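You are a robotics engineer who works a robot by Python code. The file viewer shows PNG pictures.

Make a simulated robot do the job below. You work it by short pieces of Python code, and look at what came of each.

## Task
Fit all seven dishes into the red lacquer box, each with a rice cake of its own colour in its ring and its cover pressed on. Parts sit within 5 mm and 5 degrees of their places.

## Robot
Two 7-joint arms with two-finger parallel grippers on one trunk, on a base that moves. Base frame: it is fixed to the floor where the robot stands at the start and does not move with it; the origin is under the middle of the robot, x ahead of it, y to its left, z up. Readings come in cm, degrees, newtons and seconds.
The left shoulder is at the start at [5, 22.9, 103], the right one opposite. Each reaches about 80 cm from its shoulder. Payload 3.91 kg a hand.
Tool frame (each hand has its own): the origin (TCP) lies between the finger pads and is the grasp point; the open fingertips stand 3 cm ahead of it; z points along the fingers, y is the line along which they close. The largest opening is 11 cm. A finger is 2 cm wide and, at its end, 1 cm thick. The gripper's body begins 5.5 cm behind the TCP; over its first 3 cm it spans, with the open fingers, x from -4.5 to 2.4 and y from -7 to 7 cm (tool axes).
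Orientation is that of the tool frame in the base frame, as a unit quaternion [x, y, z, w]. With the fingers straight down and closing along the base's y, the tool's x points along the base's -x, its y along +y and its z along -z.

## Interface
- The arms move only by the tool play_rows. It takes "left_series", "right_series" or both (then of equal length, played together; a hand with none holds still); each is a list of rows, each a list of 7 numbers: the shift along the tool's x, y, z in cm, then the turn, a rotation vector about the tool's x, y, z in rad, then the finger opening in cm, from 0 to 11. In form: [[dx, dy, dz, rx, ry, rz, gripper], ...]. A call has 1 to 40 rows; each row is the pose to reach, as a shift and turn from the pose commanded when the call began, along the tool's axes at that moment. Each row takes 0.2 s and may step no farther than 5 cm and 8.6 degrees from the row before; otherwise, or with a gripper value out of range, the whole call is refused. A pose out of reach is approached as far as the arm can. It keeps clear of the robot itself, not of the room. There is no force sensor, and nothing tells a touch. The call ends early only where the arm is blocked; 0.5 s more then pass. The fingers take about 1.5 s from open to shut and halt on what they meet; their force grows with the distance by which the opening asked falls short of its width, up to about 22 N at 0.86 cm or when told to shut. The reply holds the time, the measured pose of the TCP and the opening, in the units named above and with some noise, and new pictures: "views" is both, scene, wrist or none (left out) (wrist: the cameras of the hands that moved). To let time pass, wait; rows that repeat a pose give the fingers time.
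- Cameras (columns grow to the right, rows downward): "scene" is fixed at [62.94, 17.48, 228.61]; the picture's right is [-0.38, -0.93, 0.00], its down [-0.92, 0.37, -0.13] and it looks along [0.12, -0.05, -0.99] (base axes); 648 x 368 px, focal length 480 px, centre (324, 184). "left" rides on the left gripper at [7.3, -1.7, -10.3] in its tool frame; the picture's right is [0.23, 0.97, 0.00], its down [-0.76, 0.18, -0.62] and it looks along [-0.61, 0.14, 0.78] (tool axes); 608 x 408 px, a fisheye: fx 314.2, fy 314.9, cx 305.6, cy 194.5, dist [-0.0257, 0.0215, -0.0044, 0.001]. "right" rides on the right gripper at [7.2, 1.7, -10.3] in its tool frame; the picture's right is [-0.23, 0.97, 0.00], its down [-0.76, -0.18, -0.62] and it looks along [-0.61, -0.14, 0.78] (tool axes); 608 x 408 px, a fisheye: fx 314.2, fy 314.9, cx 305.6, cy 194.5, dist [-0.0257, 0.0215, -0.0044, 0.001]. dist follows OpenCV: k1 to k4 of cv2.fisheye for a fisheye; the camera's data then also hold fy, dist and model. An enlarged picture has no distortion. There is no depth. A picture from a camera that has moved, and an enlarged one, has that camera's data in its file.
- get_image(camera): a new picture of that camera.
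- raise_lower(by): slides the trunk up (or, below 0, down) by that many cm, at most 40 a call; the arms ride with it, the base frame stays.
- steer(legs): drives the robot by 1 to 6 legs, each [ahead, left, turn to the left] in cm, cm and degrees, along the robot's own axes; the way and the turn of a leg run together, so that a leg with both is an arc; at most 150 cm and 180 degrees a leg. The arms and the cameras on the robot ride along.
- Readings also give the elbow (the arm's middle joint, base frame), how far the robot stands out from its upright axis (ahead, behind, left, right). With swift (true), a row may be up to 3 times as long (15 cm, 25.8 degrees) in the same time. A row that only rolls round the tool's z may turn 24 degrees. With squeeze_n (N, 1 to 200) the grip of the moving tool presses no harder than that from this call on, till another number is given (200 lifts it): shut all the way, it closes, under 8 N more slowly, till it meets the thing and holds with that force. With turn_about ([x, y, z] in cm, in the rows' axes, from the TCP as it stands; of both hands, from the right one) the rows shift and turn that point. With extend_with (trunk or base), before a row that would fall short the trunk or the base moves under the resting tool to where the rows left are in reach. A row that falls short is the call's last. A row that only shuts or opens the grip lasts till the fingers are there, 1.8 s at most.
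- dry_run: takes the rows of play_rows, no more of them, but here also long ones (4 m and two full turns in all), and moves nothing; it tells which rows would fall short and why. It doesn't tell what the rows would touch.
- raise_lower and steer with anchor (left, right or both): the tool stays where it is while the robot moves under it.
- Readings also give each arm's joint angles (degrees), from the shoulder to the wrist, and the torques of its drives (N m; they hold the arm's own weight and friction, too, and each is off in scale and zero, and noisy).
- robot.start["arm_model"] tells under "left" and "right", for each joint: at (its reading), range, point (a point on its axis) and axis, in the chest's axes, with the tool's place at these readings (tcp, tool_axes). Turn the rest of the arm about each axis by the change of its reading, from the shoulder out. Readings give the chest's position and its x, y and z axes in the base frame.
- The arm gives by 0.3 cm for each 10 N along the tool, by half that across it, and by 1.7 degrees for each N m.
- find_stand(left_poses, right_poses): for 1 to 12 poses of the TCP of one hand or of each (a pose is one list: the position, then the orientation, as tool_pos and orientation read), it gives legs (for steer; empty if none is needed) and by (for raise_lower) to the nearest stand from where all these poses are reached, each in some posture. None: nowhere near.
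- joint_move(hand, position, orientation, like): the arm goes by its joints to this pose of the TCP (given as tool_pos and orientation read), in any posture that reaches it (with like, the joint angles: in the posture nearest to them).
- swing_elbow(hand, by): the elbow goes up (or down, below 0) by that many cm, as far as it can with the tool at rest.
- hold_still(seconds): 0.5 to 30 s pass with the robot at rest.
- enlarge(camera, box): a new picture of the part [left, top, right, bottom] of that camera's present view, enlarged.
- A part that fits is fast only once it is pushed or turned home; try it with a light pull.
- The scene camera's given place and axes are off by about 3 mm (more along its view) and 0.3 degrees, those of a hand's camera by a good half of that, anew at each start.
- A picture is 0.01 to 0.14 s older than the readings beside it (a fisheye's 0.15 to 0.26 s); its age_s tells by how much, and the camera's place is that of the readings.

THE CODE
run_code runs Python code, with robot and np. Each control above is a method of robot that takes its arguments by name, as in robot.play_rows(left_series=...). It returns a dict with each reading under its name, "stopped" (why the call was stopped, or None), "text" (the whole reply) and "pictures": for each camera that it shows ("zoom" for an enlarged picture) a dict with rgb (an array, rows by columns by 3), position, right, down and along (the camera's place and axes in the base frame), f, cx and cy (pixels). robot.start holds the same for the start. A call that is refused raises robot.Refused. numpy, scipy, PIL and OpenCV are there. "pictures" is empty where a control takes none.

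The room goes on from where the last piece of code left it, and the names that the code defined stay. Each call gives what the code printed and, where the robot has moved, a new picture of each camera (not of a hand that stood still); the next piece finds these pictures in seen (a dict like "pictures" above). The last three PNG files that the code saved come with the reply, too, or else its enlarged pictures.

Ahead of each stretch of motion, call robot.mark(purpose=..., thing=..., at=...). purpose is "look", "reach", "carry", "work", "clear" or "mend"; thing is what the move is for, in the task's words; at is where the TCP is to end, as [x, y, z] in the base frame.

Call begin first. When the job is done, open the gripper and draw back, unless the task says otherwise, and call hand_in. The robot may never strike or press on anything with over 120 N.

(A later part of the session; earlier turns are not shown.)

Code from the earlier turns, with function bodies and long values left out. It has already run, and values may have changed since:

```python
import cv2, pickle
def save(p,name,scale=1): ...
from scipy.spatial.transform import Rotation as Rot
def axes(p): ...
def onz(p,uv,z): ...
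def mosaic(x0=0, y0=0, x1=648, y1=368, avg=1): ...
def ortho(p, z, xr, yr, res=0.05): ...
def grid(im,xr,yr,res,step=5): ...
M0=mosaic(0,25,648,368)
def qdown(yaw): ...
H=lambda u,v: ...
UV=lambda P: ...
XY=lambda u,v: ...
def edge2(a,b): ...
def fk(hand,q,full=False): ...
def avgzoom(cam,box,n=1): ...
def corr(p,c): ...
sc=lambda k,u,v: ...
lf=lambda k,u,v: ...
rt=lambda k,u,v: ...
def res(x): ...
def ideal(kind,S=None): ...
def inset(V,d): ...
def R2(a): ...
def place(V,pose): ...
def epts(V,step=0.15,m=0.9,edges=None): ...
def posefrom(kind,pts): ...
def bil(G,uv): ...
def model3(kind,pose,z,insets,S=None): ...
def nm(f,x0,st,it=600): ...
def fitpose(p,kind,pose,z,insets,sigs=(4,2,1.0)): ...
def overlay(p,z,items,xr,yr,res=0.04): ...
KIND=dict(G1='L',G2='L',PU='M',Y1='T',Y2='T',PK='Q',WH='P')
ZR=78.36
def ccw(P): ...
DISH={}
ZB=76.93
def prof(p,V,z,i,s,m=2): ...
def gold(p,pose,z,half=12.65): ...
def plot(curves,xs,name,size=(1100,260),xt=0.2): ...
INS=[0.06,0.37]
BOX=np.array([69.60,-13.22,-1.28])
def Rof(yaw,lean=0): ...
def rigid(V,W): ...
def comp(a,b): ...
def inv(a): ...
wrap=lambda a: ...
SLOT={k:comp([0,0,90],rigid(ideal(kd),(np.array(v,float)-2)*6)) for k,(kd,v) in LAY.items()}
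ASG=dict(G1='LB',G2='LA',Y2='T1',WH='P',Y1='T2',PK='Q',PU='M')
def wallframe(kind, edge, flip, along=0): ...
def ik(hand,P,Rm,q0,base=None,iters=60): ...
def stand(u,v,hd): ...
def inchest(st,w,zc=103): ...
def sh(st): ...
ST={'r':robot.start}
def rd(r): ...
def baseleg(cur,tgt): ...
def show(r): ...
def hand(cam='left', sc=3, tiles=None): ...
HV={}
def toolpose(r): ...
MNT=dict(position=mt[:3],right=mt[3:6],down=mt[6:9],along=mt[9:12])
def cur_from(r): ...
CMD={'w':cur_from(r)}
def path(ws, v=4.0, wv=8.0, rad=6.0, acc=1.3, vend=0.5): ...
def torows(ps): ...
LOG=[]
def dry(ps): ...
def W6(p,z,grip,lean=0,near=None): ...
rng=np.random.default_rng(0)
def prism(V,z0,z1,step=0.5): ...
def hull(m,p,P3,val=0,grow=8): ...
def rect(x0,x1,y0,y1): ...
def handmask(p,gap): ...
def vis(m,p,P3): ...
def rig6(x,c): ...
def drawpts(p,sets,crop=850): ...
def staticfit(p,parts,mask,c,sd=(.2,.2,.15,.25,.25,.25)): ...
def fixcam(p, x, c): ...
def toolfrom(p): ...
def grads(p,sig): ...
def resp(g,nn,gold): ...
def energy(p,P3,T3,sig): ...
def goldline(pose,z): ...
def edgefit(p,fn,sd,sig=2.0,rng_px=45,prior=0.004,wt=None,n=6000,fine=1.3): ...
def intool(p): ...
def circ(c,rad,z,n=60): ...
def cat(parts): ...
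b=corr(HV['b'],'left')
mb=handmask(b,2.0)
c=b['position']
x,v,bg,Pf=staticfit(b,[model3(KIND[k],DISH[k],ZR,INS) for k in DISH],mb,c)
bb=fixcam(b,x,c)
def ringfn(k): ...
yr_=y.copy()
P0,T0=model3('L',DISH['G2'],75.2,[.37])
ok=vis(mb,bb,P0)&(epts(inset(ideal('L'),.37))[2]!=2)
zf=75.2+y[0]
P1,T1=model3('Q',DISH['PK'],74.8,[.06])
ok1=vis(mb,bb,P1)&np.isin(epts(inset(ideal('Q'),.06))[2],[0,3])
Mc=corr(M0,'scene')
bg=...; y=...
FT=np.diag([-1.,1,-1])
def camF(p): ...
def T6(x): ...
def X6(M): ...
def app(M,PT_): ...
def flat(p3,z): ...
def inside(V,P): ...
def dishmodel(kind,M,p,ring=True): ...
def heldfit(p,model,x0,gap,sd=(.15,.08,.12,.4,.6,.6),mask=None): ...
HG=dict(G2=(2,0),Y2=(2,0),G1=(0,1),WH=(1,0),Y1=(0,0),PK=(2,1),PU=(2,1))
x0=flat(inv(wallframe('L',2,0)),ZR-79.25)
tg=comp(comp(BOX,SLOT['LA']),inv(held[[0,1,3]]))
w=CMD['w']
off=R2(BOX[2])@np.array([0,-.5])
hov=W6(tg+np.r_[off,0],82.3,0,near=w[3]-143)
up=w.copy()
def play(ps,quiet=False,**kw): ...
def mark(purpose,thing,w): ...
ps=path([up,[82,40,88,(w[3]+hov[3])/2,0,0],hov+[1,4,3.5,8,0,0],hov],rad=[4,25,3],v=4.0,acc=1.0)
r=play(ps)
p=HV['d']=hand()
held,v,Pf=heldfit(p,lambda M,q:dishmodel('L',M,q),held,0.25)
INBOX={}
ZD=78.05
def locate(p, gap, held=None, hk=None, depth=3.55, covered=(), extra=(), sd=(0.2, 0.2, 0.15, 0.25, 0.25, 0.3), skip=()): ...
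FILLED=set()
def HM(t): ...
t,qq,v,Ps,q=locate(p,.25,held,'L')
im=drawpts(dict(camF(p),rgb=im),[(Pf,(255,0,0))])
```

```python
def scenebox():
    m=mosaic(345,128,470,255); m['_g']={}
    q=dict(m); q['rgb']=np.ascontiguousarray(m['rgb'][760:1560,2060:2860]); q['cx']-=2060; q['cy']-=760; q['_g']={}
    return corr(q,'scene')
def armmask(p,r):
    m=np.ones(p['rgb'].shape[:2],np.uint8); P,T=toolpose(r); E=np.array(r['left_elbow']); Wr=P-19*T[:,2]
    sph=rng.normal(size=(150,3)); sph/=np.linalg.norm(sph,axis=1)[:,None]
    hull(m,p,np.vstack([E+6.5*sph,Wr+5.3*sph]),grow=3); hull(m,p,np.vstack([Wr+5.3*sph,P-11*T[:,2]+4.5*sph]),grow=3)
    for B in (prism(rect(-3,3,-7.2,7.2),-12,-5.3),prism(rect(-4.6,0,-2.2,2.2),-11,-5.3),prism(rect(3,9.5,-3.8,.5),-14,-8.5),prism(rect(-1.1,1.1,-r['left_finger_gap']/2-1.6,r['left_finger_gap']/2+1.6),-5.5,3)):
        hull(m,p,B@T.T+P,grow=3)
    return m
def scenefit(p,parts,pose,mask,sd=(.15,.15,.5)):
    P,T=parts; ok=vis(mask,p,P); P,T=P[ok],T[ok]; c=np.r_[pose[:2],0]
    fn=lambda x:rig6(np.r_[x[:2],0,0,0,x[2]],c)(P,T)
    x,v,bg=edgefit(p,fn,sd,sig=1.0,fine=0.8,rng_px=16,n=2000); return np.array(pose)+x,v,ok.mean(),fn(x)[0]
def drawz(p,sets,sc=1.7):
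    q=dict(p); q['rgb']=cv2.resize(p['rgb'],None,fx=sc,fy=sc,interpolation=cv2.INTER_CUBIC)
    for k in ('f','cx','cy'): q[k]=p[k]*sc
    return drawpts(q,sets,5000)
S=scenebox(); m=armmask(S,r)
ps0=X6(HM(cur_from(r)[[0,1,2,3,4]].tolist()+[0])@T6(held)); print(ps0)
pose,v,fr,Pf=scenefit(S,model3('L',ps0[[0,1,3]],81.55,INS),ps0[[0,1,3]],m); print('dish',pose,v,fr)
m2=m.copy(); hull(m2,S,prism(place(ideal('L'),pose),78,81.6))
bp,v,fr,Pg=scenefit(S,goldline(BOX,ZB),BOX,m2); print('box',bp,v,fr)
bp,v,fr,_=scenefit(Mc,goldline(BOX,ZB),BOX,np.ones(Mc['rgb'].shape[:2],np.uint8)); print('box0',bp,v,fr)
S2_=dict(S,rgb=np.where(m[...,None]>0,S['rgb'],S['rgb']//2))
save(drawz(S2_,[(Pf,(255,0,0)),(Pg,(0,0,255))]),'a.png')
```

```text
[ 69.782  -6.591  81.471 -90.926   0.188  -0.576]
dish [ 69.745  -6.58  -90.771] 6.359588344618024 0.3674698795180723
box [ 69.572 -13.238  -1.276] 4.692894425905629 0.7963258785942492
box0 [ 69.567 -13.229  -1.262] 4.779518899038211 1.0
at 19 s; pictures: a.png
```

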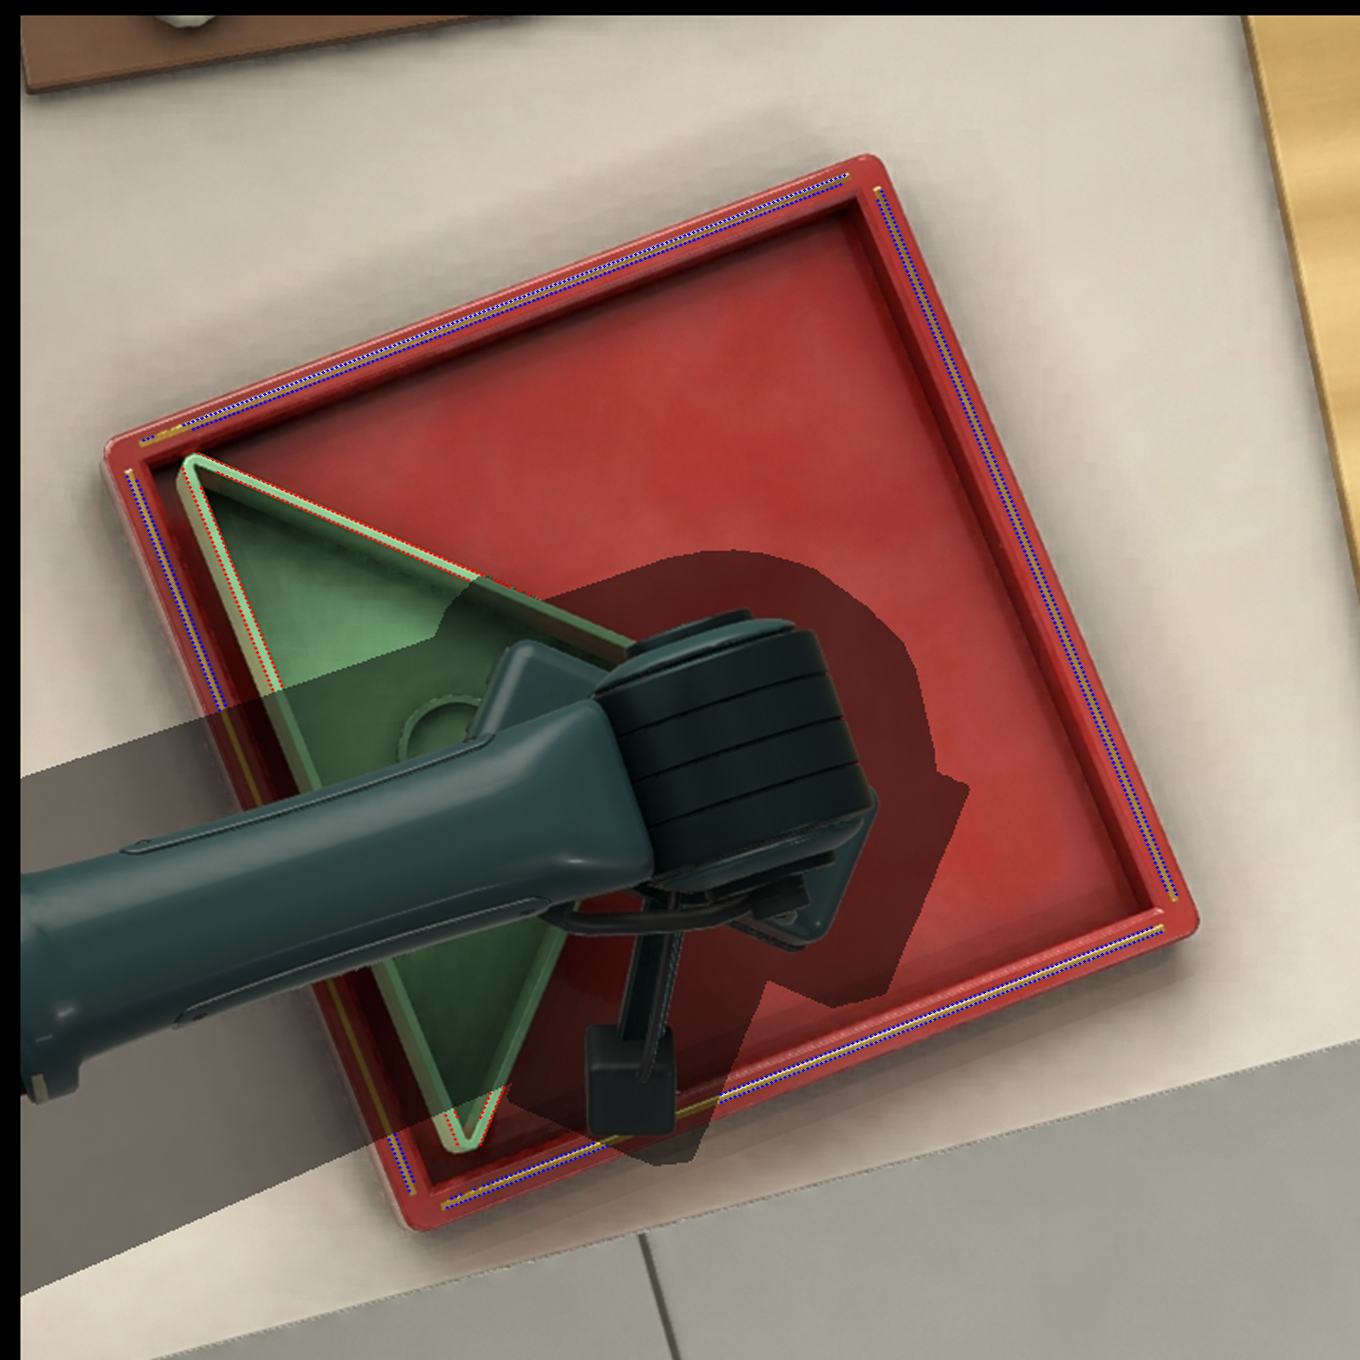

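```python
BOX=np.array([69.57,-13.23,-1.27])
def armmask(p,r):
    m=np.ones(p['rgb'].shape[:2],np.uint8); P,T=toolpose(r); E=np.array(r['left_elbow']); Wr=P-19*T[:,2]
    sph=rng.normal(size=(150,3)); sph/=np.linalg.norm(sph,axis=1)[:,None]
    hull(m,p,np.vstack([E+4.2*sph,Wr+3.2*sph]),grow=3); hull(m,p,np.vstack([Wr+4.4*sph,P-11*T[:,2]+3.5*sph]),grow=3)
    for B in (prism(rect(-2.5,2.5,-6.3,6.3),-11,-5.3),prism(rect(-4.6,0,-2.2,2.2),-11,-5.3),prism(rect(3,9.8,-3.2,0),-14,-9.5),prism(rect(-1.1,1.1,-r['left_finger_gap']/2-1.6,r['left_finger_gap']/2+1.6),-5.5,3)):
        hull(m,p,B@T.T+P,grow=3)
    return m
cn=place(ideal('B',24.08),BOX); print(cn)
for z in (74.2,74.5,74.8,75.1): print(z,onz(corr(HV['d'],'left'),[218,412],z)[0],onz(qq,[218,412],z)[0])
a=corr(HV['a'],'left'); x,v,bg,Pf=staticfit(a,[goldline(BOX,ZB)],handmask(a,11),a['position'],(.2,.2,.15,.1,.1,.2)); aa=fixcam(a,x,a['position'])
for z in (74.2,74.5,74.8,75.1): print(z,onz(aa,[553,533],z)[0])
save(np.hstack([HV['a']['rgb'][470:620,490:690],HV['d']['rgb'][350:500,130:330]]),'a.png',4)
s=np.arange(-1.5,.5,.01)
for i in (0,3):
    pr=prof(Mc,place(ideal('B',24),BOX),ZB,i,s).mean(1)[:,0]; gd=np.gradient(pr); print(i,12+s[np.argmin(gd)])
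```

```text
[[ 81.34  -25.534]
 [ 81.874  -1.46 ]
 [ 57.8    -0.926]
 [ 57.266 -25.   ]]
74.2 [ 56.966 -25.974  74.2  ] [ 57.146 -25.912  74.2  ]
74.5 [ 57.011 -25.639  74.5  ] [ 57.191 -25.579  74.5  ]
74.8 [ 57.056 -25.304  74.8  ] [ 57.235 -25.247  74.8  ]
75.1 [ 57.101 -24.969  75.1  ] [ 57.28  -24.914  75.1  ]
74.2 [ 57.839 -25.399  74.2  ]
74.5 [ 57.788 -25.145  74.5  ]
74.8 [ 57.737 -24.892  74.8  ]
75.1 [ 57.686 -24.638  75.1  ]
0 11.370000000000001
3 11.55
at 19 s; pictures: a.png
```

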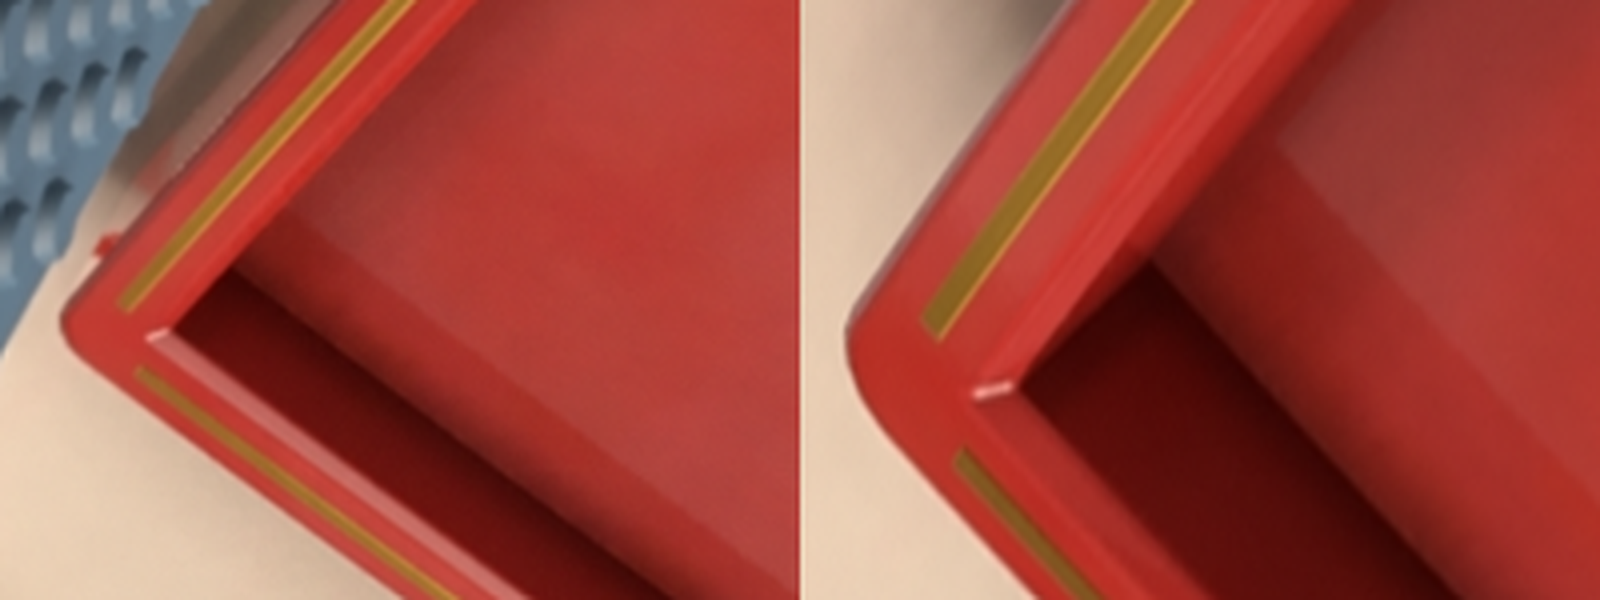

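```python
def moved(w,frm,to):
    # command that takes a held thing from pose frm to pose to (x,y,yaw)
    to=np.array(to,float); to[2]=frm[2]+wrap(to[2]-frm[2]); D=comp(to,inv(np.array(frm))); n=comp(D,w[[0,1,3]]); o=w.copy(); o[[0,1,3]]=n; return o
def slot(k,d=(0,0)): return comp(BOX,SLOT[ASG[k]]+np.r_[d,0])
def Z_(w,z,grip=None):
    o=w.copy(); o[2]=z
    if grip is not None: o[5]=grip
    return o
w=CMD['w']; tgt=slot('G2',(.03,.03))
w1=moved(w,pose,slot('G2',(.03,-.3))); w2=moved(w,pose,tgt)
r=play(path([Z_(w1,81.4),Z_(w1,79.9),Z_(w2,79.55)],v=1.0,acc=.6,vend=.15,rad=.3))
S=scenebox(); m=armmask(S,r)
pose,v,fr,Pf=scenefit(S,model3('L',tgt,78.75,INS),tgt,m); print('dish',pose,v,fr,'tgt',tgt)
save(drawz(S,[(Pf,(255,0,0))]),'a.png')
```

```text
t 20.3 stopped None tcp [65.9  -8.97 79.65] yaw/lean/roll [-46.41   0.26  -0.02] gap 0.25 
 q [83.9, 4.4, -85.5, 43.4, -97.2, 88.1, -130.7] elbow [67.19, 20.98, 99.64] base [27.56, 38.39, -56.9] uv [22.36 41.63] chest z 102.82
 cmd [ 65.93  -9.15  79.55 -46.54   0.     0.  ] err [-0.03  0.18  0.1 ]
dish [ 69.73   -6.257 268.492] 6.5339948209299274 0.6204819277108434 tgt [ 69.756  -6.173 268.73 ]
at 20 s; pictures: scene, left, a.png
```

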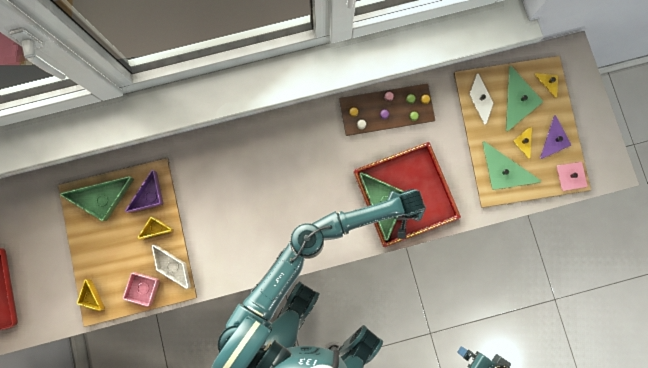

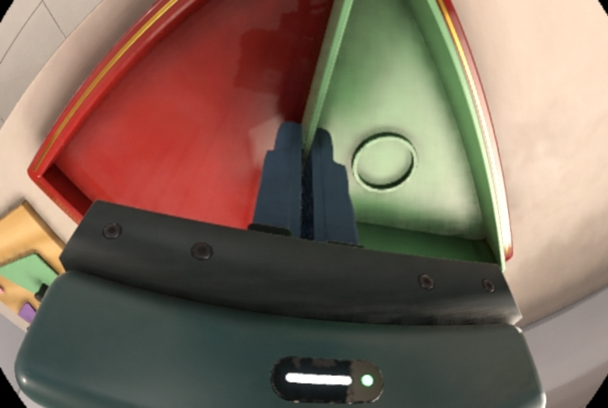

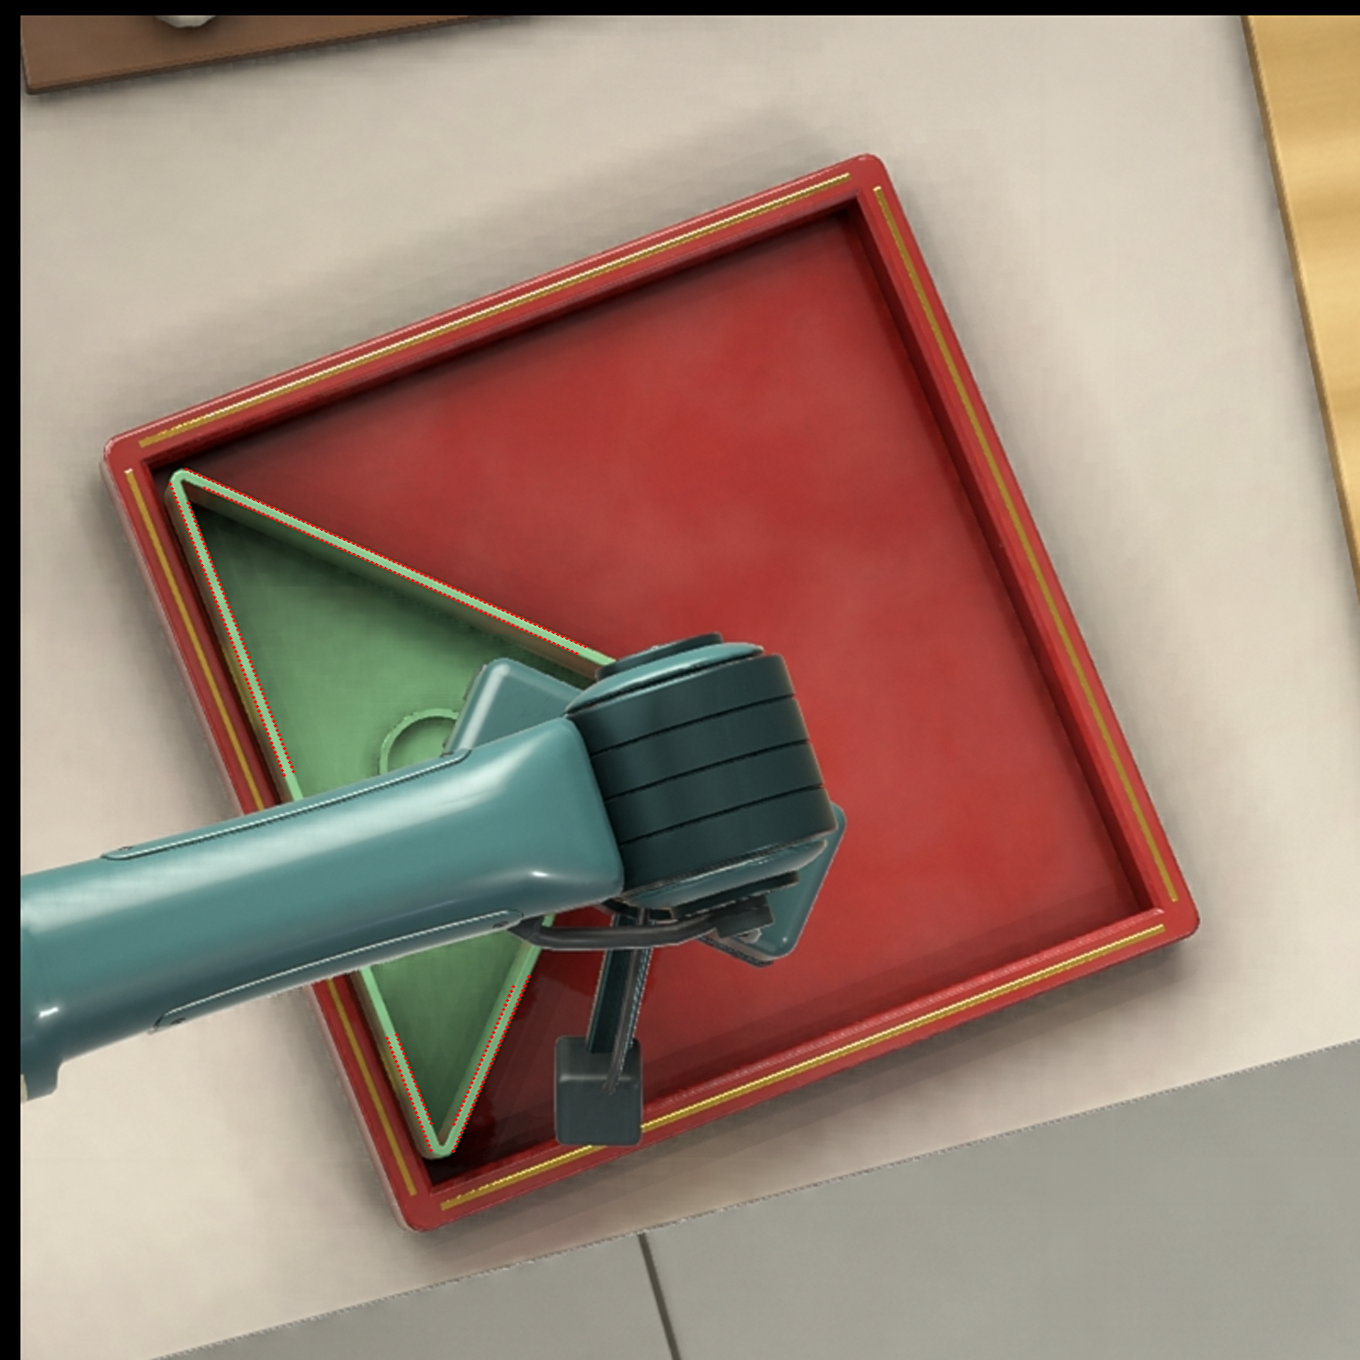

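```python
w=moved(CMD['w'],pose,tgt)
r=play([Z_(w,79.4),Z_(w,79.15)])
mark('clear','large green dish',Z_(w,84))
r=play([Z_(w,79.15,1.5)])
g=comp(DISH['Y2'],wallframe('T',2,0)); w=CMD['w'].copy(); hov=W6(g,83.8,1.8)
ps=path([Z_(w,86.5,1.8),[78,45,87.5,(w[3]+hov[3])/2,0,1.8],hov+[1,-5,2.7,-10,0,0],hov],rad=[3,25,3],v=4.5); print(len(ps),hov)
d=dry(list(ps)+[Z_(hov,79.1)])
if 'every row is in reach' in d:
    mark('reach','small yellow dish',Z_(hov,79.1)); r=play(ps)
    S=scenebox(); one=np.ones(S['rgb'].shape[:2],np.uint8)
    pose,v,fr,Pf=scenefit(S,model3('L',tgt,78.45,INS),tgt,one); print('dish',pose,v,fr,'tgt',tgt); INBOX['G2']=pose
    print('box',scenefit(S,goldline(BOX,ZB),BOX,one)[:3])
    save(drawz(S,[(Pf,(255,0,0))]),'a.png')
    del DISH['G2']
    p=HV['e']=hand(); q=corr(p,'left'); c=np.r_[CMD['w'][:2],ZR]
    x,v,bg,Pf=staticfit(q,[app(T6(flat(DISH[k],ZR)),dishmodel(KIND[k],T6(flat(DISH[k],ZR)),q)) for k in DISH],handmask(p,1.8),c)
    print('tool',toolfrom(fixcam(q,x,c)),v,'want',g); save(drawpts(q,[(Pf,(255,0,0))]),'b.png')
```

```text
t 21.1 stopped None tcp [66.1  -8.93 79.26] yaw/lean/roll [-46.52   0.15  -0.06] gap 0.25 
 q [83.6, 4.3, -85.6, 43.0, -97.2, 88.1, -131.0] elbow [67.01, 21.25, 99.55] base [27.56, 38.39, -56.9] uv [22.36 41.63] chest z 102.82
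 cmd [ 65.97  -9.08  79.15 -46.3    0.     0.  ] err [0.13 0.15 0.11]
t 21.7 stopped None tcp [66.01 -8.99 79.24] yaw/lean/roll [-46.52   0.15  -0.06] gap 1.46 
 q [83.6, 4.3, -85.6, 42.9, -97.2, 88.0, -131.1] elbow [66.56, 20.98, 99.48] base [27.56, 38.39, -56.9] uv [22.36 41.63] chest z 102.81
 cmd [ 65.97  -9.08  79.15 -46.3    0.     1.5 ] err [0.04 0.09 0.09]
30 [ 78.588  92.478  83.8   142.121   0.      1.8  ]
dry: left hand would fall short: row 22, 23, 24, 25, 26, 27 (row 22: joint 2, 6 at its end (1 is at the shoulder); short by 1.9 cm and 4.0 degrees; another posture of the arm reaches the last pose; with extend_with the robot looks for a place from which the rows are in reach)
at 22 s; pictures: scene, left
```

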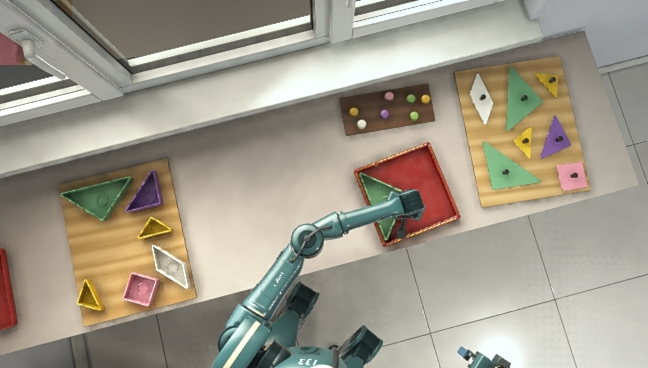

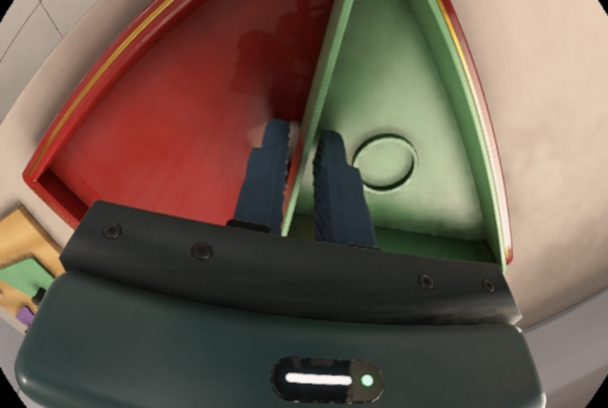

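```python
SHO=lambda r:comp(r['robot x, y, heading'],[5,22.9,0])[:2]
print(SHO(r))
def swing(a,b,zc,via,up=None,appr=(0,0),grip=None,**kw):
    # up from a, through the via points at height zc, and down to b
    pts=[a[:2]]+[np.array(v,float) for v in via]+[b[:2]]; s=np.r_[0,np.cumsum(np.linalg.norm(np.diff(pts,axis=0),axis=1))]; s/=s[-1]
    ws=[]
    for P,t in zip(pts,s):
        o=a+(b-a)*t; o[:2]=P; o[2]=zc; o[5]=(a[5] if t==0 else b[5]) if grip is None else grip; ws.append(o)
    if zc-b[2]>0.2: ws.append(b); rad=[zc-a[2]-(up or 0)]+[25]*len(via)+[max(zc-b[2],3)*1.5]
    else: rad=[zc-a[2]-(up or 0)]+[25]*len(via)
    return path(ws,rad=rad,**kw)
w=CMD['w'].copy()
for via in ([(84,40),(89,78)],[(86,45),(91,82)]):
    ps=swing(w,hov,86.5,via,up=3,v=4.8,wv=8.2); print(len(ps)); d=dry(list(ps)+[Z_(hov,79.1)])
    if 'every row is in reach' in d: break
print(ps.round(1))
```

```text
[49.474 46.707]
29
dry: left hand would fall short: row 26 (row 26: joint 7 at its end (1 is at the shoulder); short by 2.4 cm and 247.0 degrees; another posture of the arm reaches the last pose; with extend_with the robot looks for a place from which the rows are in reach)
29
dry: left hand would fall short: row 26 (row 26: joint 7 at its end (1 is at the shoulder); short by 2.4 cm and 249.0 degrees; another posture of the arm reaches the last pose; with extend_with the robot looks for a place from which the rows are in reach)
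[[ 66.   -9.1  79.9 -46.3   0.    1.5]
 [ 66.   -9.1  82.  -46.3   0.    1.5]
 [ 66.3  -8.3  85.1 -44.9   0.    1.5]
 [ 67.7  -4.3  86.5 -37.7   0.    1.5]
 [ 69.4   0.1  86.5 -29.7   0.    1.6]
 [ 71.    4.5  86.5 -21.7   0.    1.6]
 [ 72.7   9.   86.5 -13.7   0.    1.6]
 [ 74.3  13.4  86.5  -5.7   0.    1.6]
 [ 75.9  17.8  86.5   2.3   0.    1.6]
 [ 77.6  22.3  86.5  10.3   0.    1.7]
 [ 79.2  26.7  86.5  18.3   0.    1.7]
 [ 80.7  31.2  86.5  26.4   0.    1.7]
 [ 82.1  35.7  86.5  34.4   0.    1.7]
 [ 83.5  40.2  86.5  42.5   0.    1.8]
 [ 84.7  44.8  86.5  50.5   0.    1.8]
 [ 85.9  49.4  86.5  58.6   0.    1.8]
 [ 86.9  54.   86.5  66.6   0.    1.8]
 [ 87.8  58.7  86.5  74.7   0.    1.8]
 [ 88.5  63.3  86.5  82.7   0.    1.8]
 [ 89.   68.   86.5  90.8   0.    1.8]
 [ 89.2  72.6  86.5  98.8   0.    1.8]
 [ 89.   77.   86.5 106.9   0.    1.8]
 [ 88.3  81.2  86.5 115.    0.    1.8]
 [ 86.7  85.   86.5 123.1   0.    1.8]
 [ 83.7  88.2  86.5 130.9   0.    1.8]
 [ 80.9  90.5  86.4 136.9   0.    1.8]
 [ 79.1  92.   85.6 140.9   0.    1.8]
 [ 78.6  92.5  84.3 142.1   0.    1.8]
 [ 78.6  92.5  83.8 142.1   0.    1.8]]
at 22 s; pictures: scene
```

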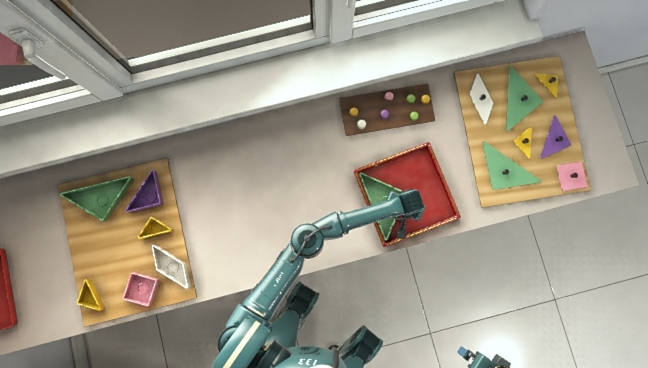

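```python
def torows(ps):
    w0=CMD['w']; R0=Rof(w0[3],w0[4]); out=[]; prev=np.zeros(3)
    for p in ps:
        rv=(R0.inv()*Rof(p[3],p[4])).as_rotvec(); n=np.linalg.norm(rv)
        if n>1e-6:
            alt=rv*(1-2*np.pi/n)
            if np.linalg.norm(alt-prev)<np.linalg.norm(rv-prev): rv=alt
        prev=rv; out.append([float(x) for x in np.r_[R0.inv().apply(p[:3]-w0[:3]),rv,np.clip(p[5],0,11)]])
    return out
def ok(ps):
    d=robot.dry_run(left_series=torows(np.array(ps)))
    if 'every row is in reach' not in d: print('dry:',d['text']); return False
    return True
def traylook(gap):
    p=hand(); q=corr(p,'left'); c=np.r_[CMD['w'][:2],ZR]
    x,v,bg,Pf=staticfit(q,[app(T6(flat(DISH[k],ZR)),dishmodel(KIND[k],T6(flat(DISH[k],ZR)),q)) for k in DISH],handmask(p,gap),c)
    t=toolfrom(fixcam(q,x,c)); save(drawpts(q,[(Pf,(255,0,0))]),'b.png'); return t,v
def boxcheck(new=None,r=None,draw=True):
    global BOX,S
    S=scenebox(); m=armmask(S,r or ST['r']); sets=[]
    if new: INBOX[new[0]]=new[1]
    m2=m.copy()
    for k in INBOX: hull(m2,S,prism(place(ideal(KIND[k]),INBOX[k]),ZB,ZD),grow=0)
    bp,v,fr,Pg=scenefit(S,goldline(BOX,ZB),BOX,m2); print('box',bp,round(v,1),round(fr,2))
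    if fr>.5: BOX=bp
    for k in INBOX:
        M=T6(flat(INBOX[k],ZD))
        pose,v,fr,Pf=scenefit(S,app(M,dishmodel(KIND[k],M,S,ring=k not in FILLED)),INBOX[k],m); sets.append((Pf,(255,0,0)))
        e=comp(inv(BOX),pose)-SLOT[ASG[k]]; e[2]=wrap(e[2]); print(k,pose,'off slot',e.round(2),round(v,1),round(fr,2))
        if fr>.6: INBOX[k]=pose
    if draw: save(drawz(S,sets),'a.png')
ZD=78.45
ps=swing(w,hov,86.5,[(84,40),(89,78)],up=3,v=4.8,wv=8.2)
if ok(list(ps)+[Z_(hov,79.1)]):
    mark('reach','small yellow dish',Z_(hov,79.1)); r=play(ps)
    del DISH['G2']; boxcheck(('G2',tgt)); print(traylook(1.8),'want',g)
```

```text
t 27.9 stopped None tcp [78.49 92.6  83.9 ] yaw/lean/roll [142.08  -0.11  -0.04] gap 1.75 
 q [86.7, 145.8, -92.5, 63.1, -85.5, 87.2, -63.9] elbow [52.33, 77.61, 104.01] base [27.56, 38.39, -56.9] uv [22.36 41.63] chest z 102.8
 cmd [ 78.59  92.48  83.8  142.12   0.     1.8 ] err [-0.1   0.12  0.1 ]
box [ 69.561 -13.231  -1.268] 4.7 1.0
G2 [ 69.815  -6.142 268.52 ] off slot [ 0.1   0.06 -0.21] 6.3 1.0
(array([ 78.596,  92.596,  84.088, 142.139,  -0.118,  -0.047]), np.float64(5.380462635611462)) want [ 78.588  92.478 142.121]
at 28 s; pictures: scene, left, a.png, b.png
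```

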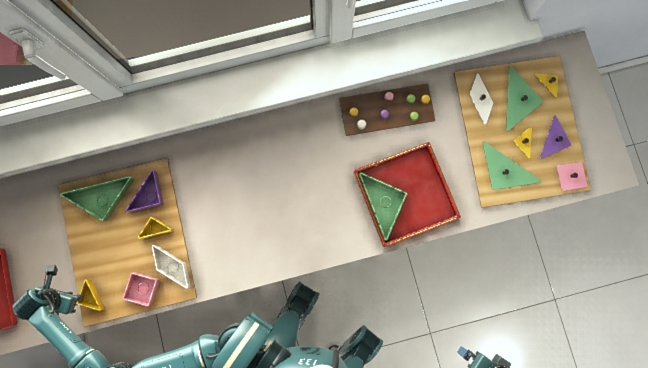

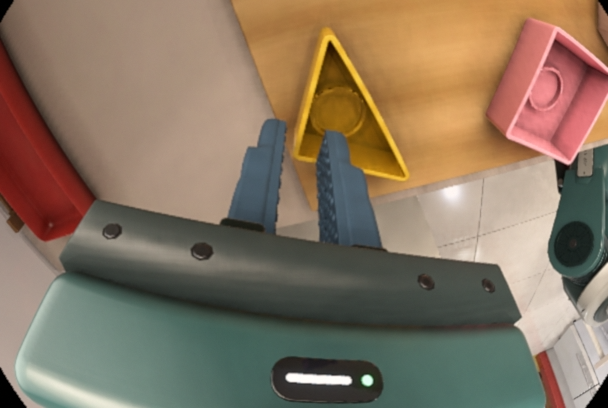

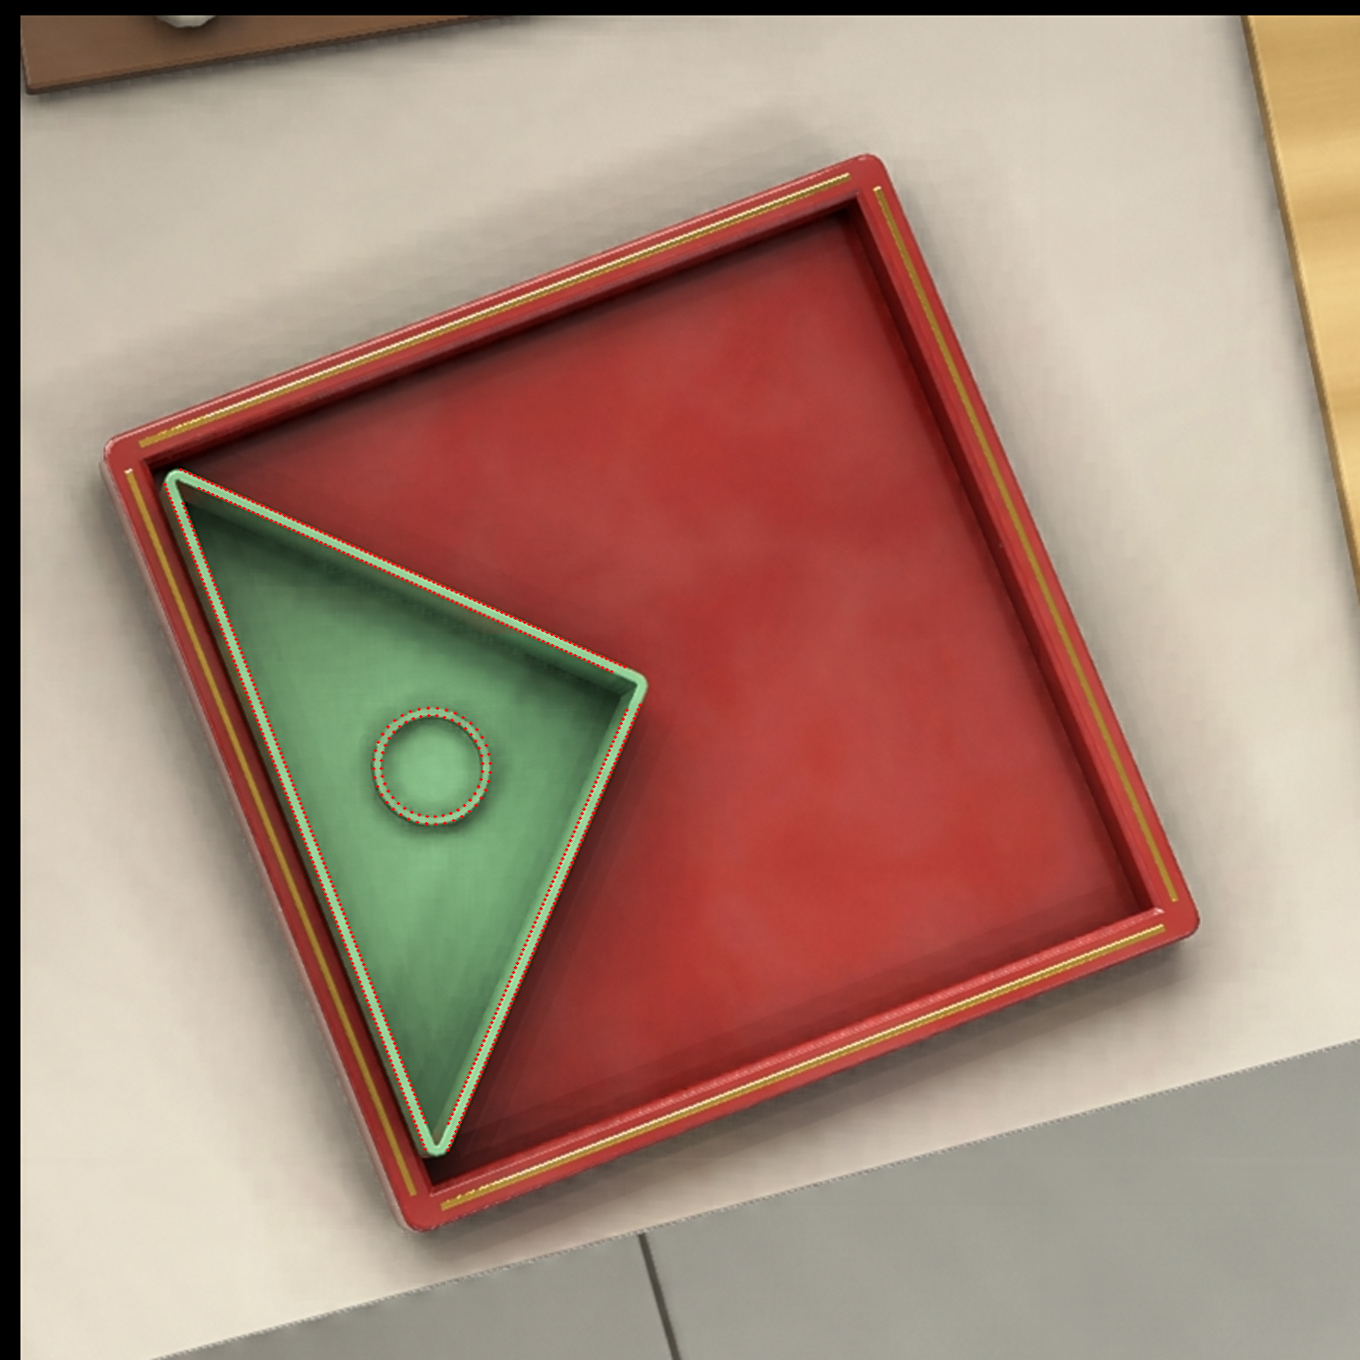

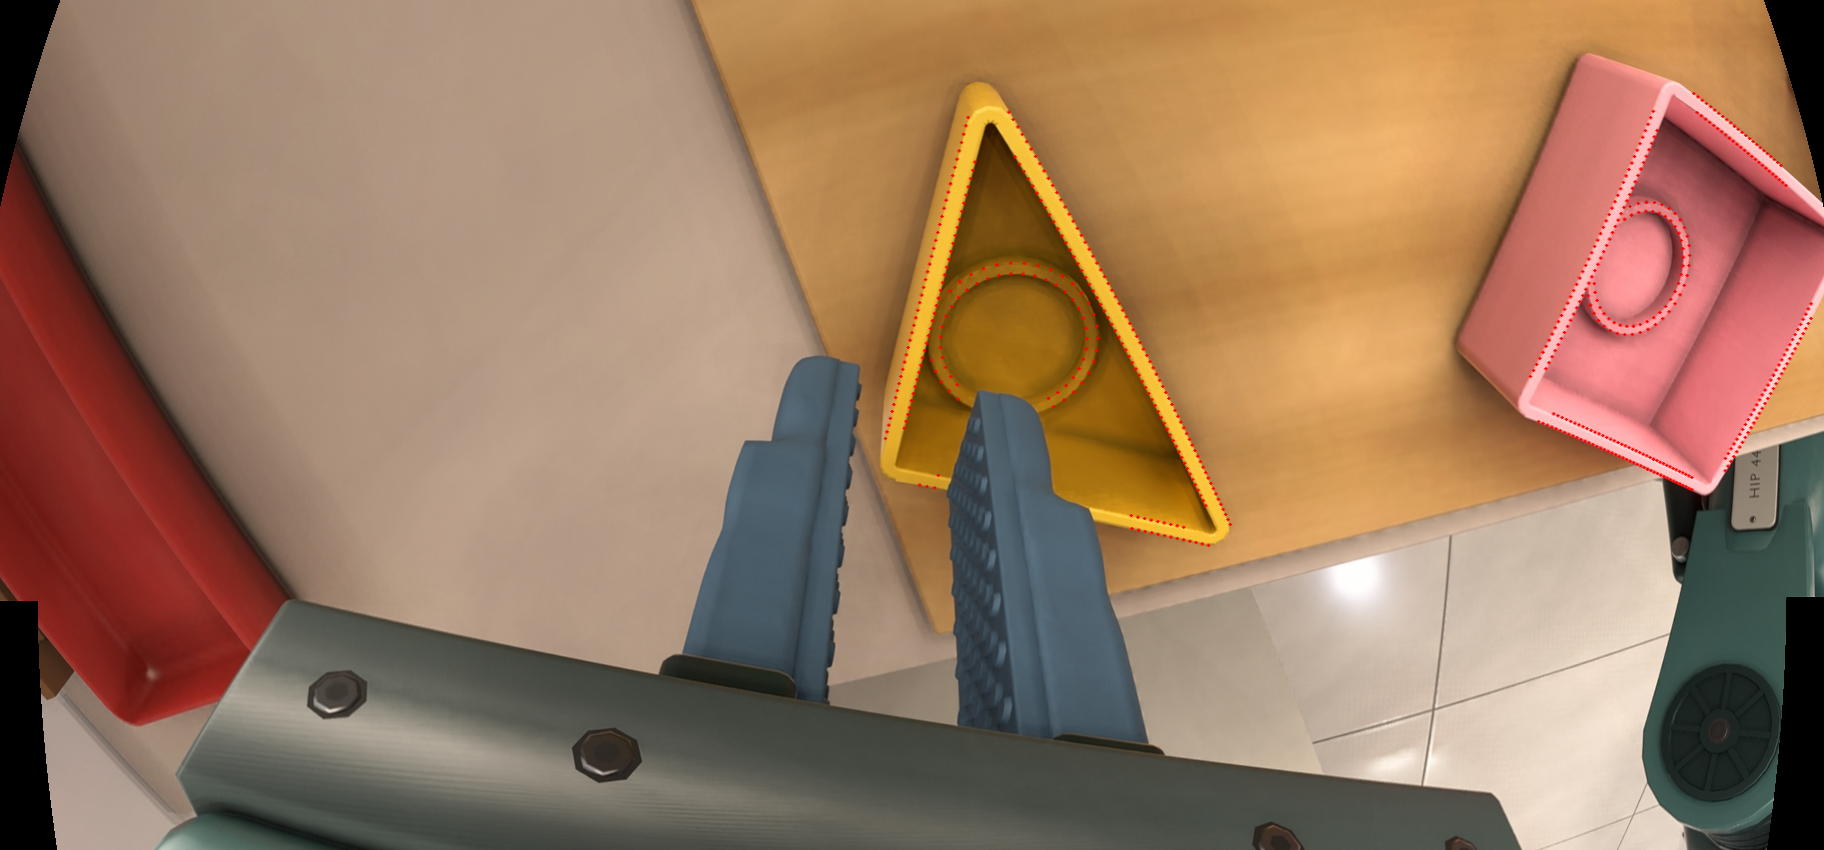

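```python
def pinch(k,z=79.1):
    w=Z_(CMD['w'],z)
    ps=list(path([w],v=2.5)) if abs(CMD['w'][2]-z)>.05 else []
    if ps: play(ps,quiet=True)
    r=play([Z_(w,z,0)]); p=hand()
    x0=flat(inv(wallframe(KIND[k],*HG[k])),ZR-z-.2)
    held,v,Pf=heldfit(p,lambda M,q:dishmodel(KIND[k],M,q),x0,0.25); print('held',held,round(v,2),'planned',x0)
    save(drawpts(camF(p),[(Pf,(255,0,0))]),'c.png'); return held
def hoverlook(k,held):
    p=hand(); held,v,Pf=heldfit(p,lambda M,q:dishmodel(KIND[k],M,q),held,0.25,sd=(.08,.05,.08,.3,.4,.4)); print('held',held,round(v,2))
    t,qq,v,Ps,q=locate(p,.25,held,KIND[k]); d=X6(HM(t)@T6(held)); print('tool',t,round(v,2),'\nhand cam: dish',d)
    r=ST['r']; c=cur_from(r); d2=X6(HM(np.r_[c[:5],0])@T6(held)); print('readings: dish',d2)
    im=drawpts(q,[(Ps,(0,0,255))]); save(drawpts(dict(camF(p),rgb=im),[(Pf,(255,0,0))]),'b.png')
    S=scenebox(); m=armmask(S,r); z=(d[2]+d2[2]+.15)/2
    try:
        pose,v,fr,Pf=scenefit(S,model3(KIND[k],d[[0,1,3]],z,INS),d[[0,1,3]],m); print('scene: dish',pose,'z',round(z,2),round(v,1),round(fr,2))
        save(drawz(S,[(Pf,(255,0,0))]),'a.png')
    except Exception as e: pose=None; print('scene: hidden')
    print('slot',slot(k)); return held,d,d2,pose
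k='Y2'; held=pinch(k)
w=CMD['w'].copy(); tg=comp(slot(k,(.35,-1.0)),inv(held[[0,1,3]])); hov=W6(tg,83.5,0,near=w[3]-98); print(hov)
ps=swing(w,hov,86.3,[(89,78),(82,35)],up=3.5,v=4.2,acc=1.0)
if ok(list(ps)+[Z_(hov,79.1)]):
    mark('carry','small yellow dish',Z_(hov,79.15)); r=play(ps); del DISH[k]
    held,d,d2,pose=hoverlook(k,held)
```

```text
t 29.7 stopped None tcp [78.53 92.55 79.06] yaw/lean/roll [141.93   0.04  -0.11] gap 0.24 
 q [91.2, 145.5, -98.5, 62.9, -87.3, 82.5, -63.8] elbow [52.74, 77.73, 102.16] base [27.56, 38.39, -56.9] uv [22.36 41.63] chest z 102.8
 cmd [ 78.59  92.48  79.1  142.12   0.     0.  ] err [-0.06  0.07 -0.04]
held [  0.257   2.26   -0.915 -45.085  -0.021  -0.294] 5.01 planned [  0.313   2.27   -0.94  -45.      0.      0.   ]
[61.889 -9.838 83.5   43.817  0.     0.   ]
t 36.8 stopped None tcp [61.97 -9.69 83.56] yaw/lean/roll [43.79 -0.04 -0.11] gap 0.2 
 q [86.5, 1.5, -82.7, 45.9, -97.6, 92.7, -35.2] elbow [65.98, 19.94, 101.39] base [27.57, 38.39, -56.9] uv [22.37 41.63] chest z 103.11
 cmd [61.89 -9.84 83.5  43.82  0.    0.  ] err [0.08 0.15 0.06]
held [  0.176   2.206  -0.7   -45.296  -0.249  -1.426] 5.56
tool [61.87  -9.764 83.639 43.886  0.017 -0.129] 4.62 
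hand cam: dish [60.469 -8.053 82.934 -1.41  -0.353 -1.505]
readings: dish [60.57  -7.976 82.86  -1.502 -0.219 -1.456]
scene: dish [60.543 -8.405 -0.605] z 82.97 8.1 0.09
slot [60.182 -7.022 -1.268]
at 37 s; pictures: scene, left, c.png, b.png, a.png
```

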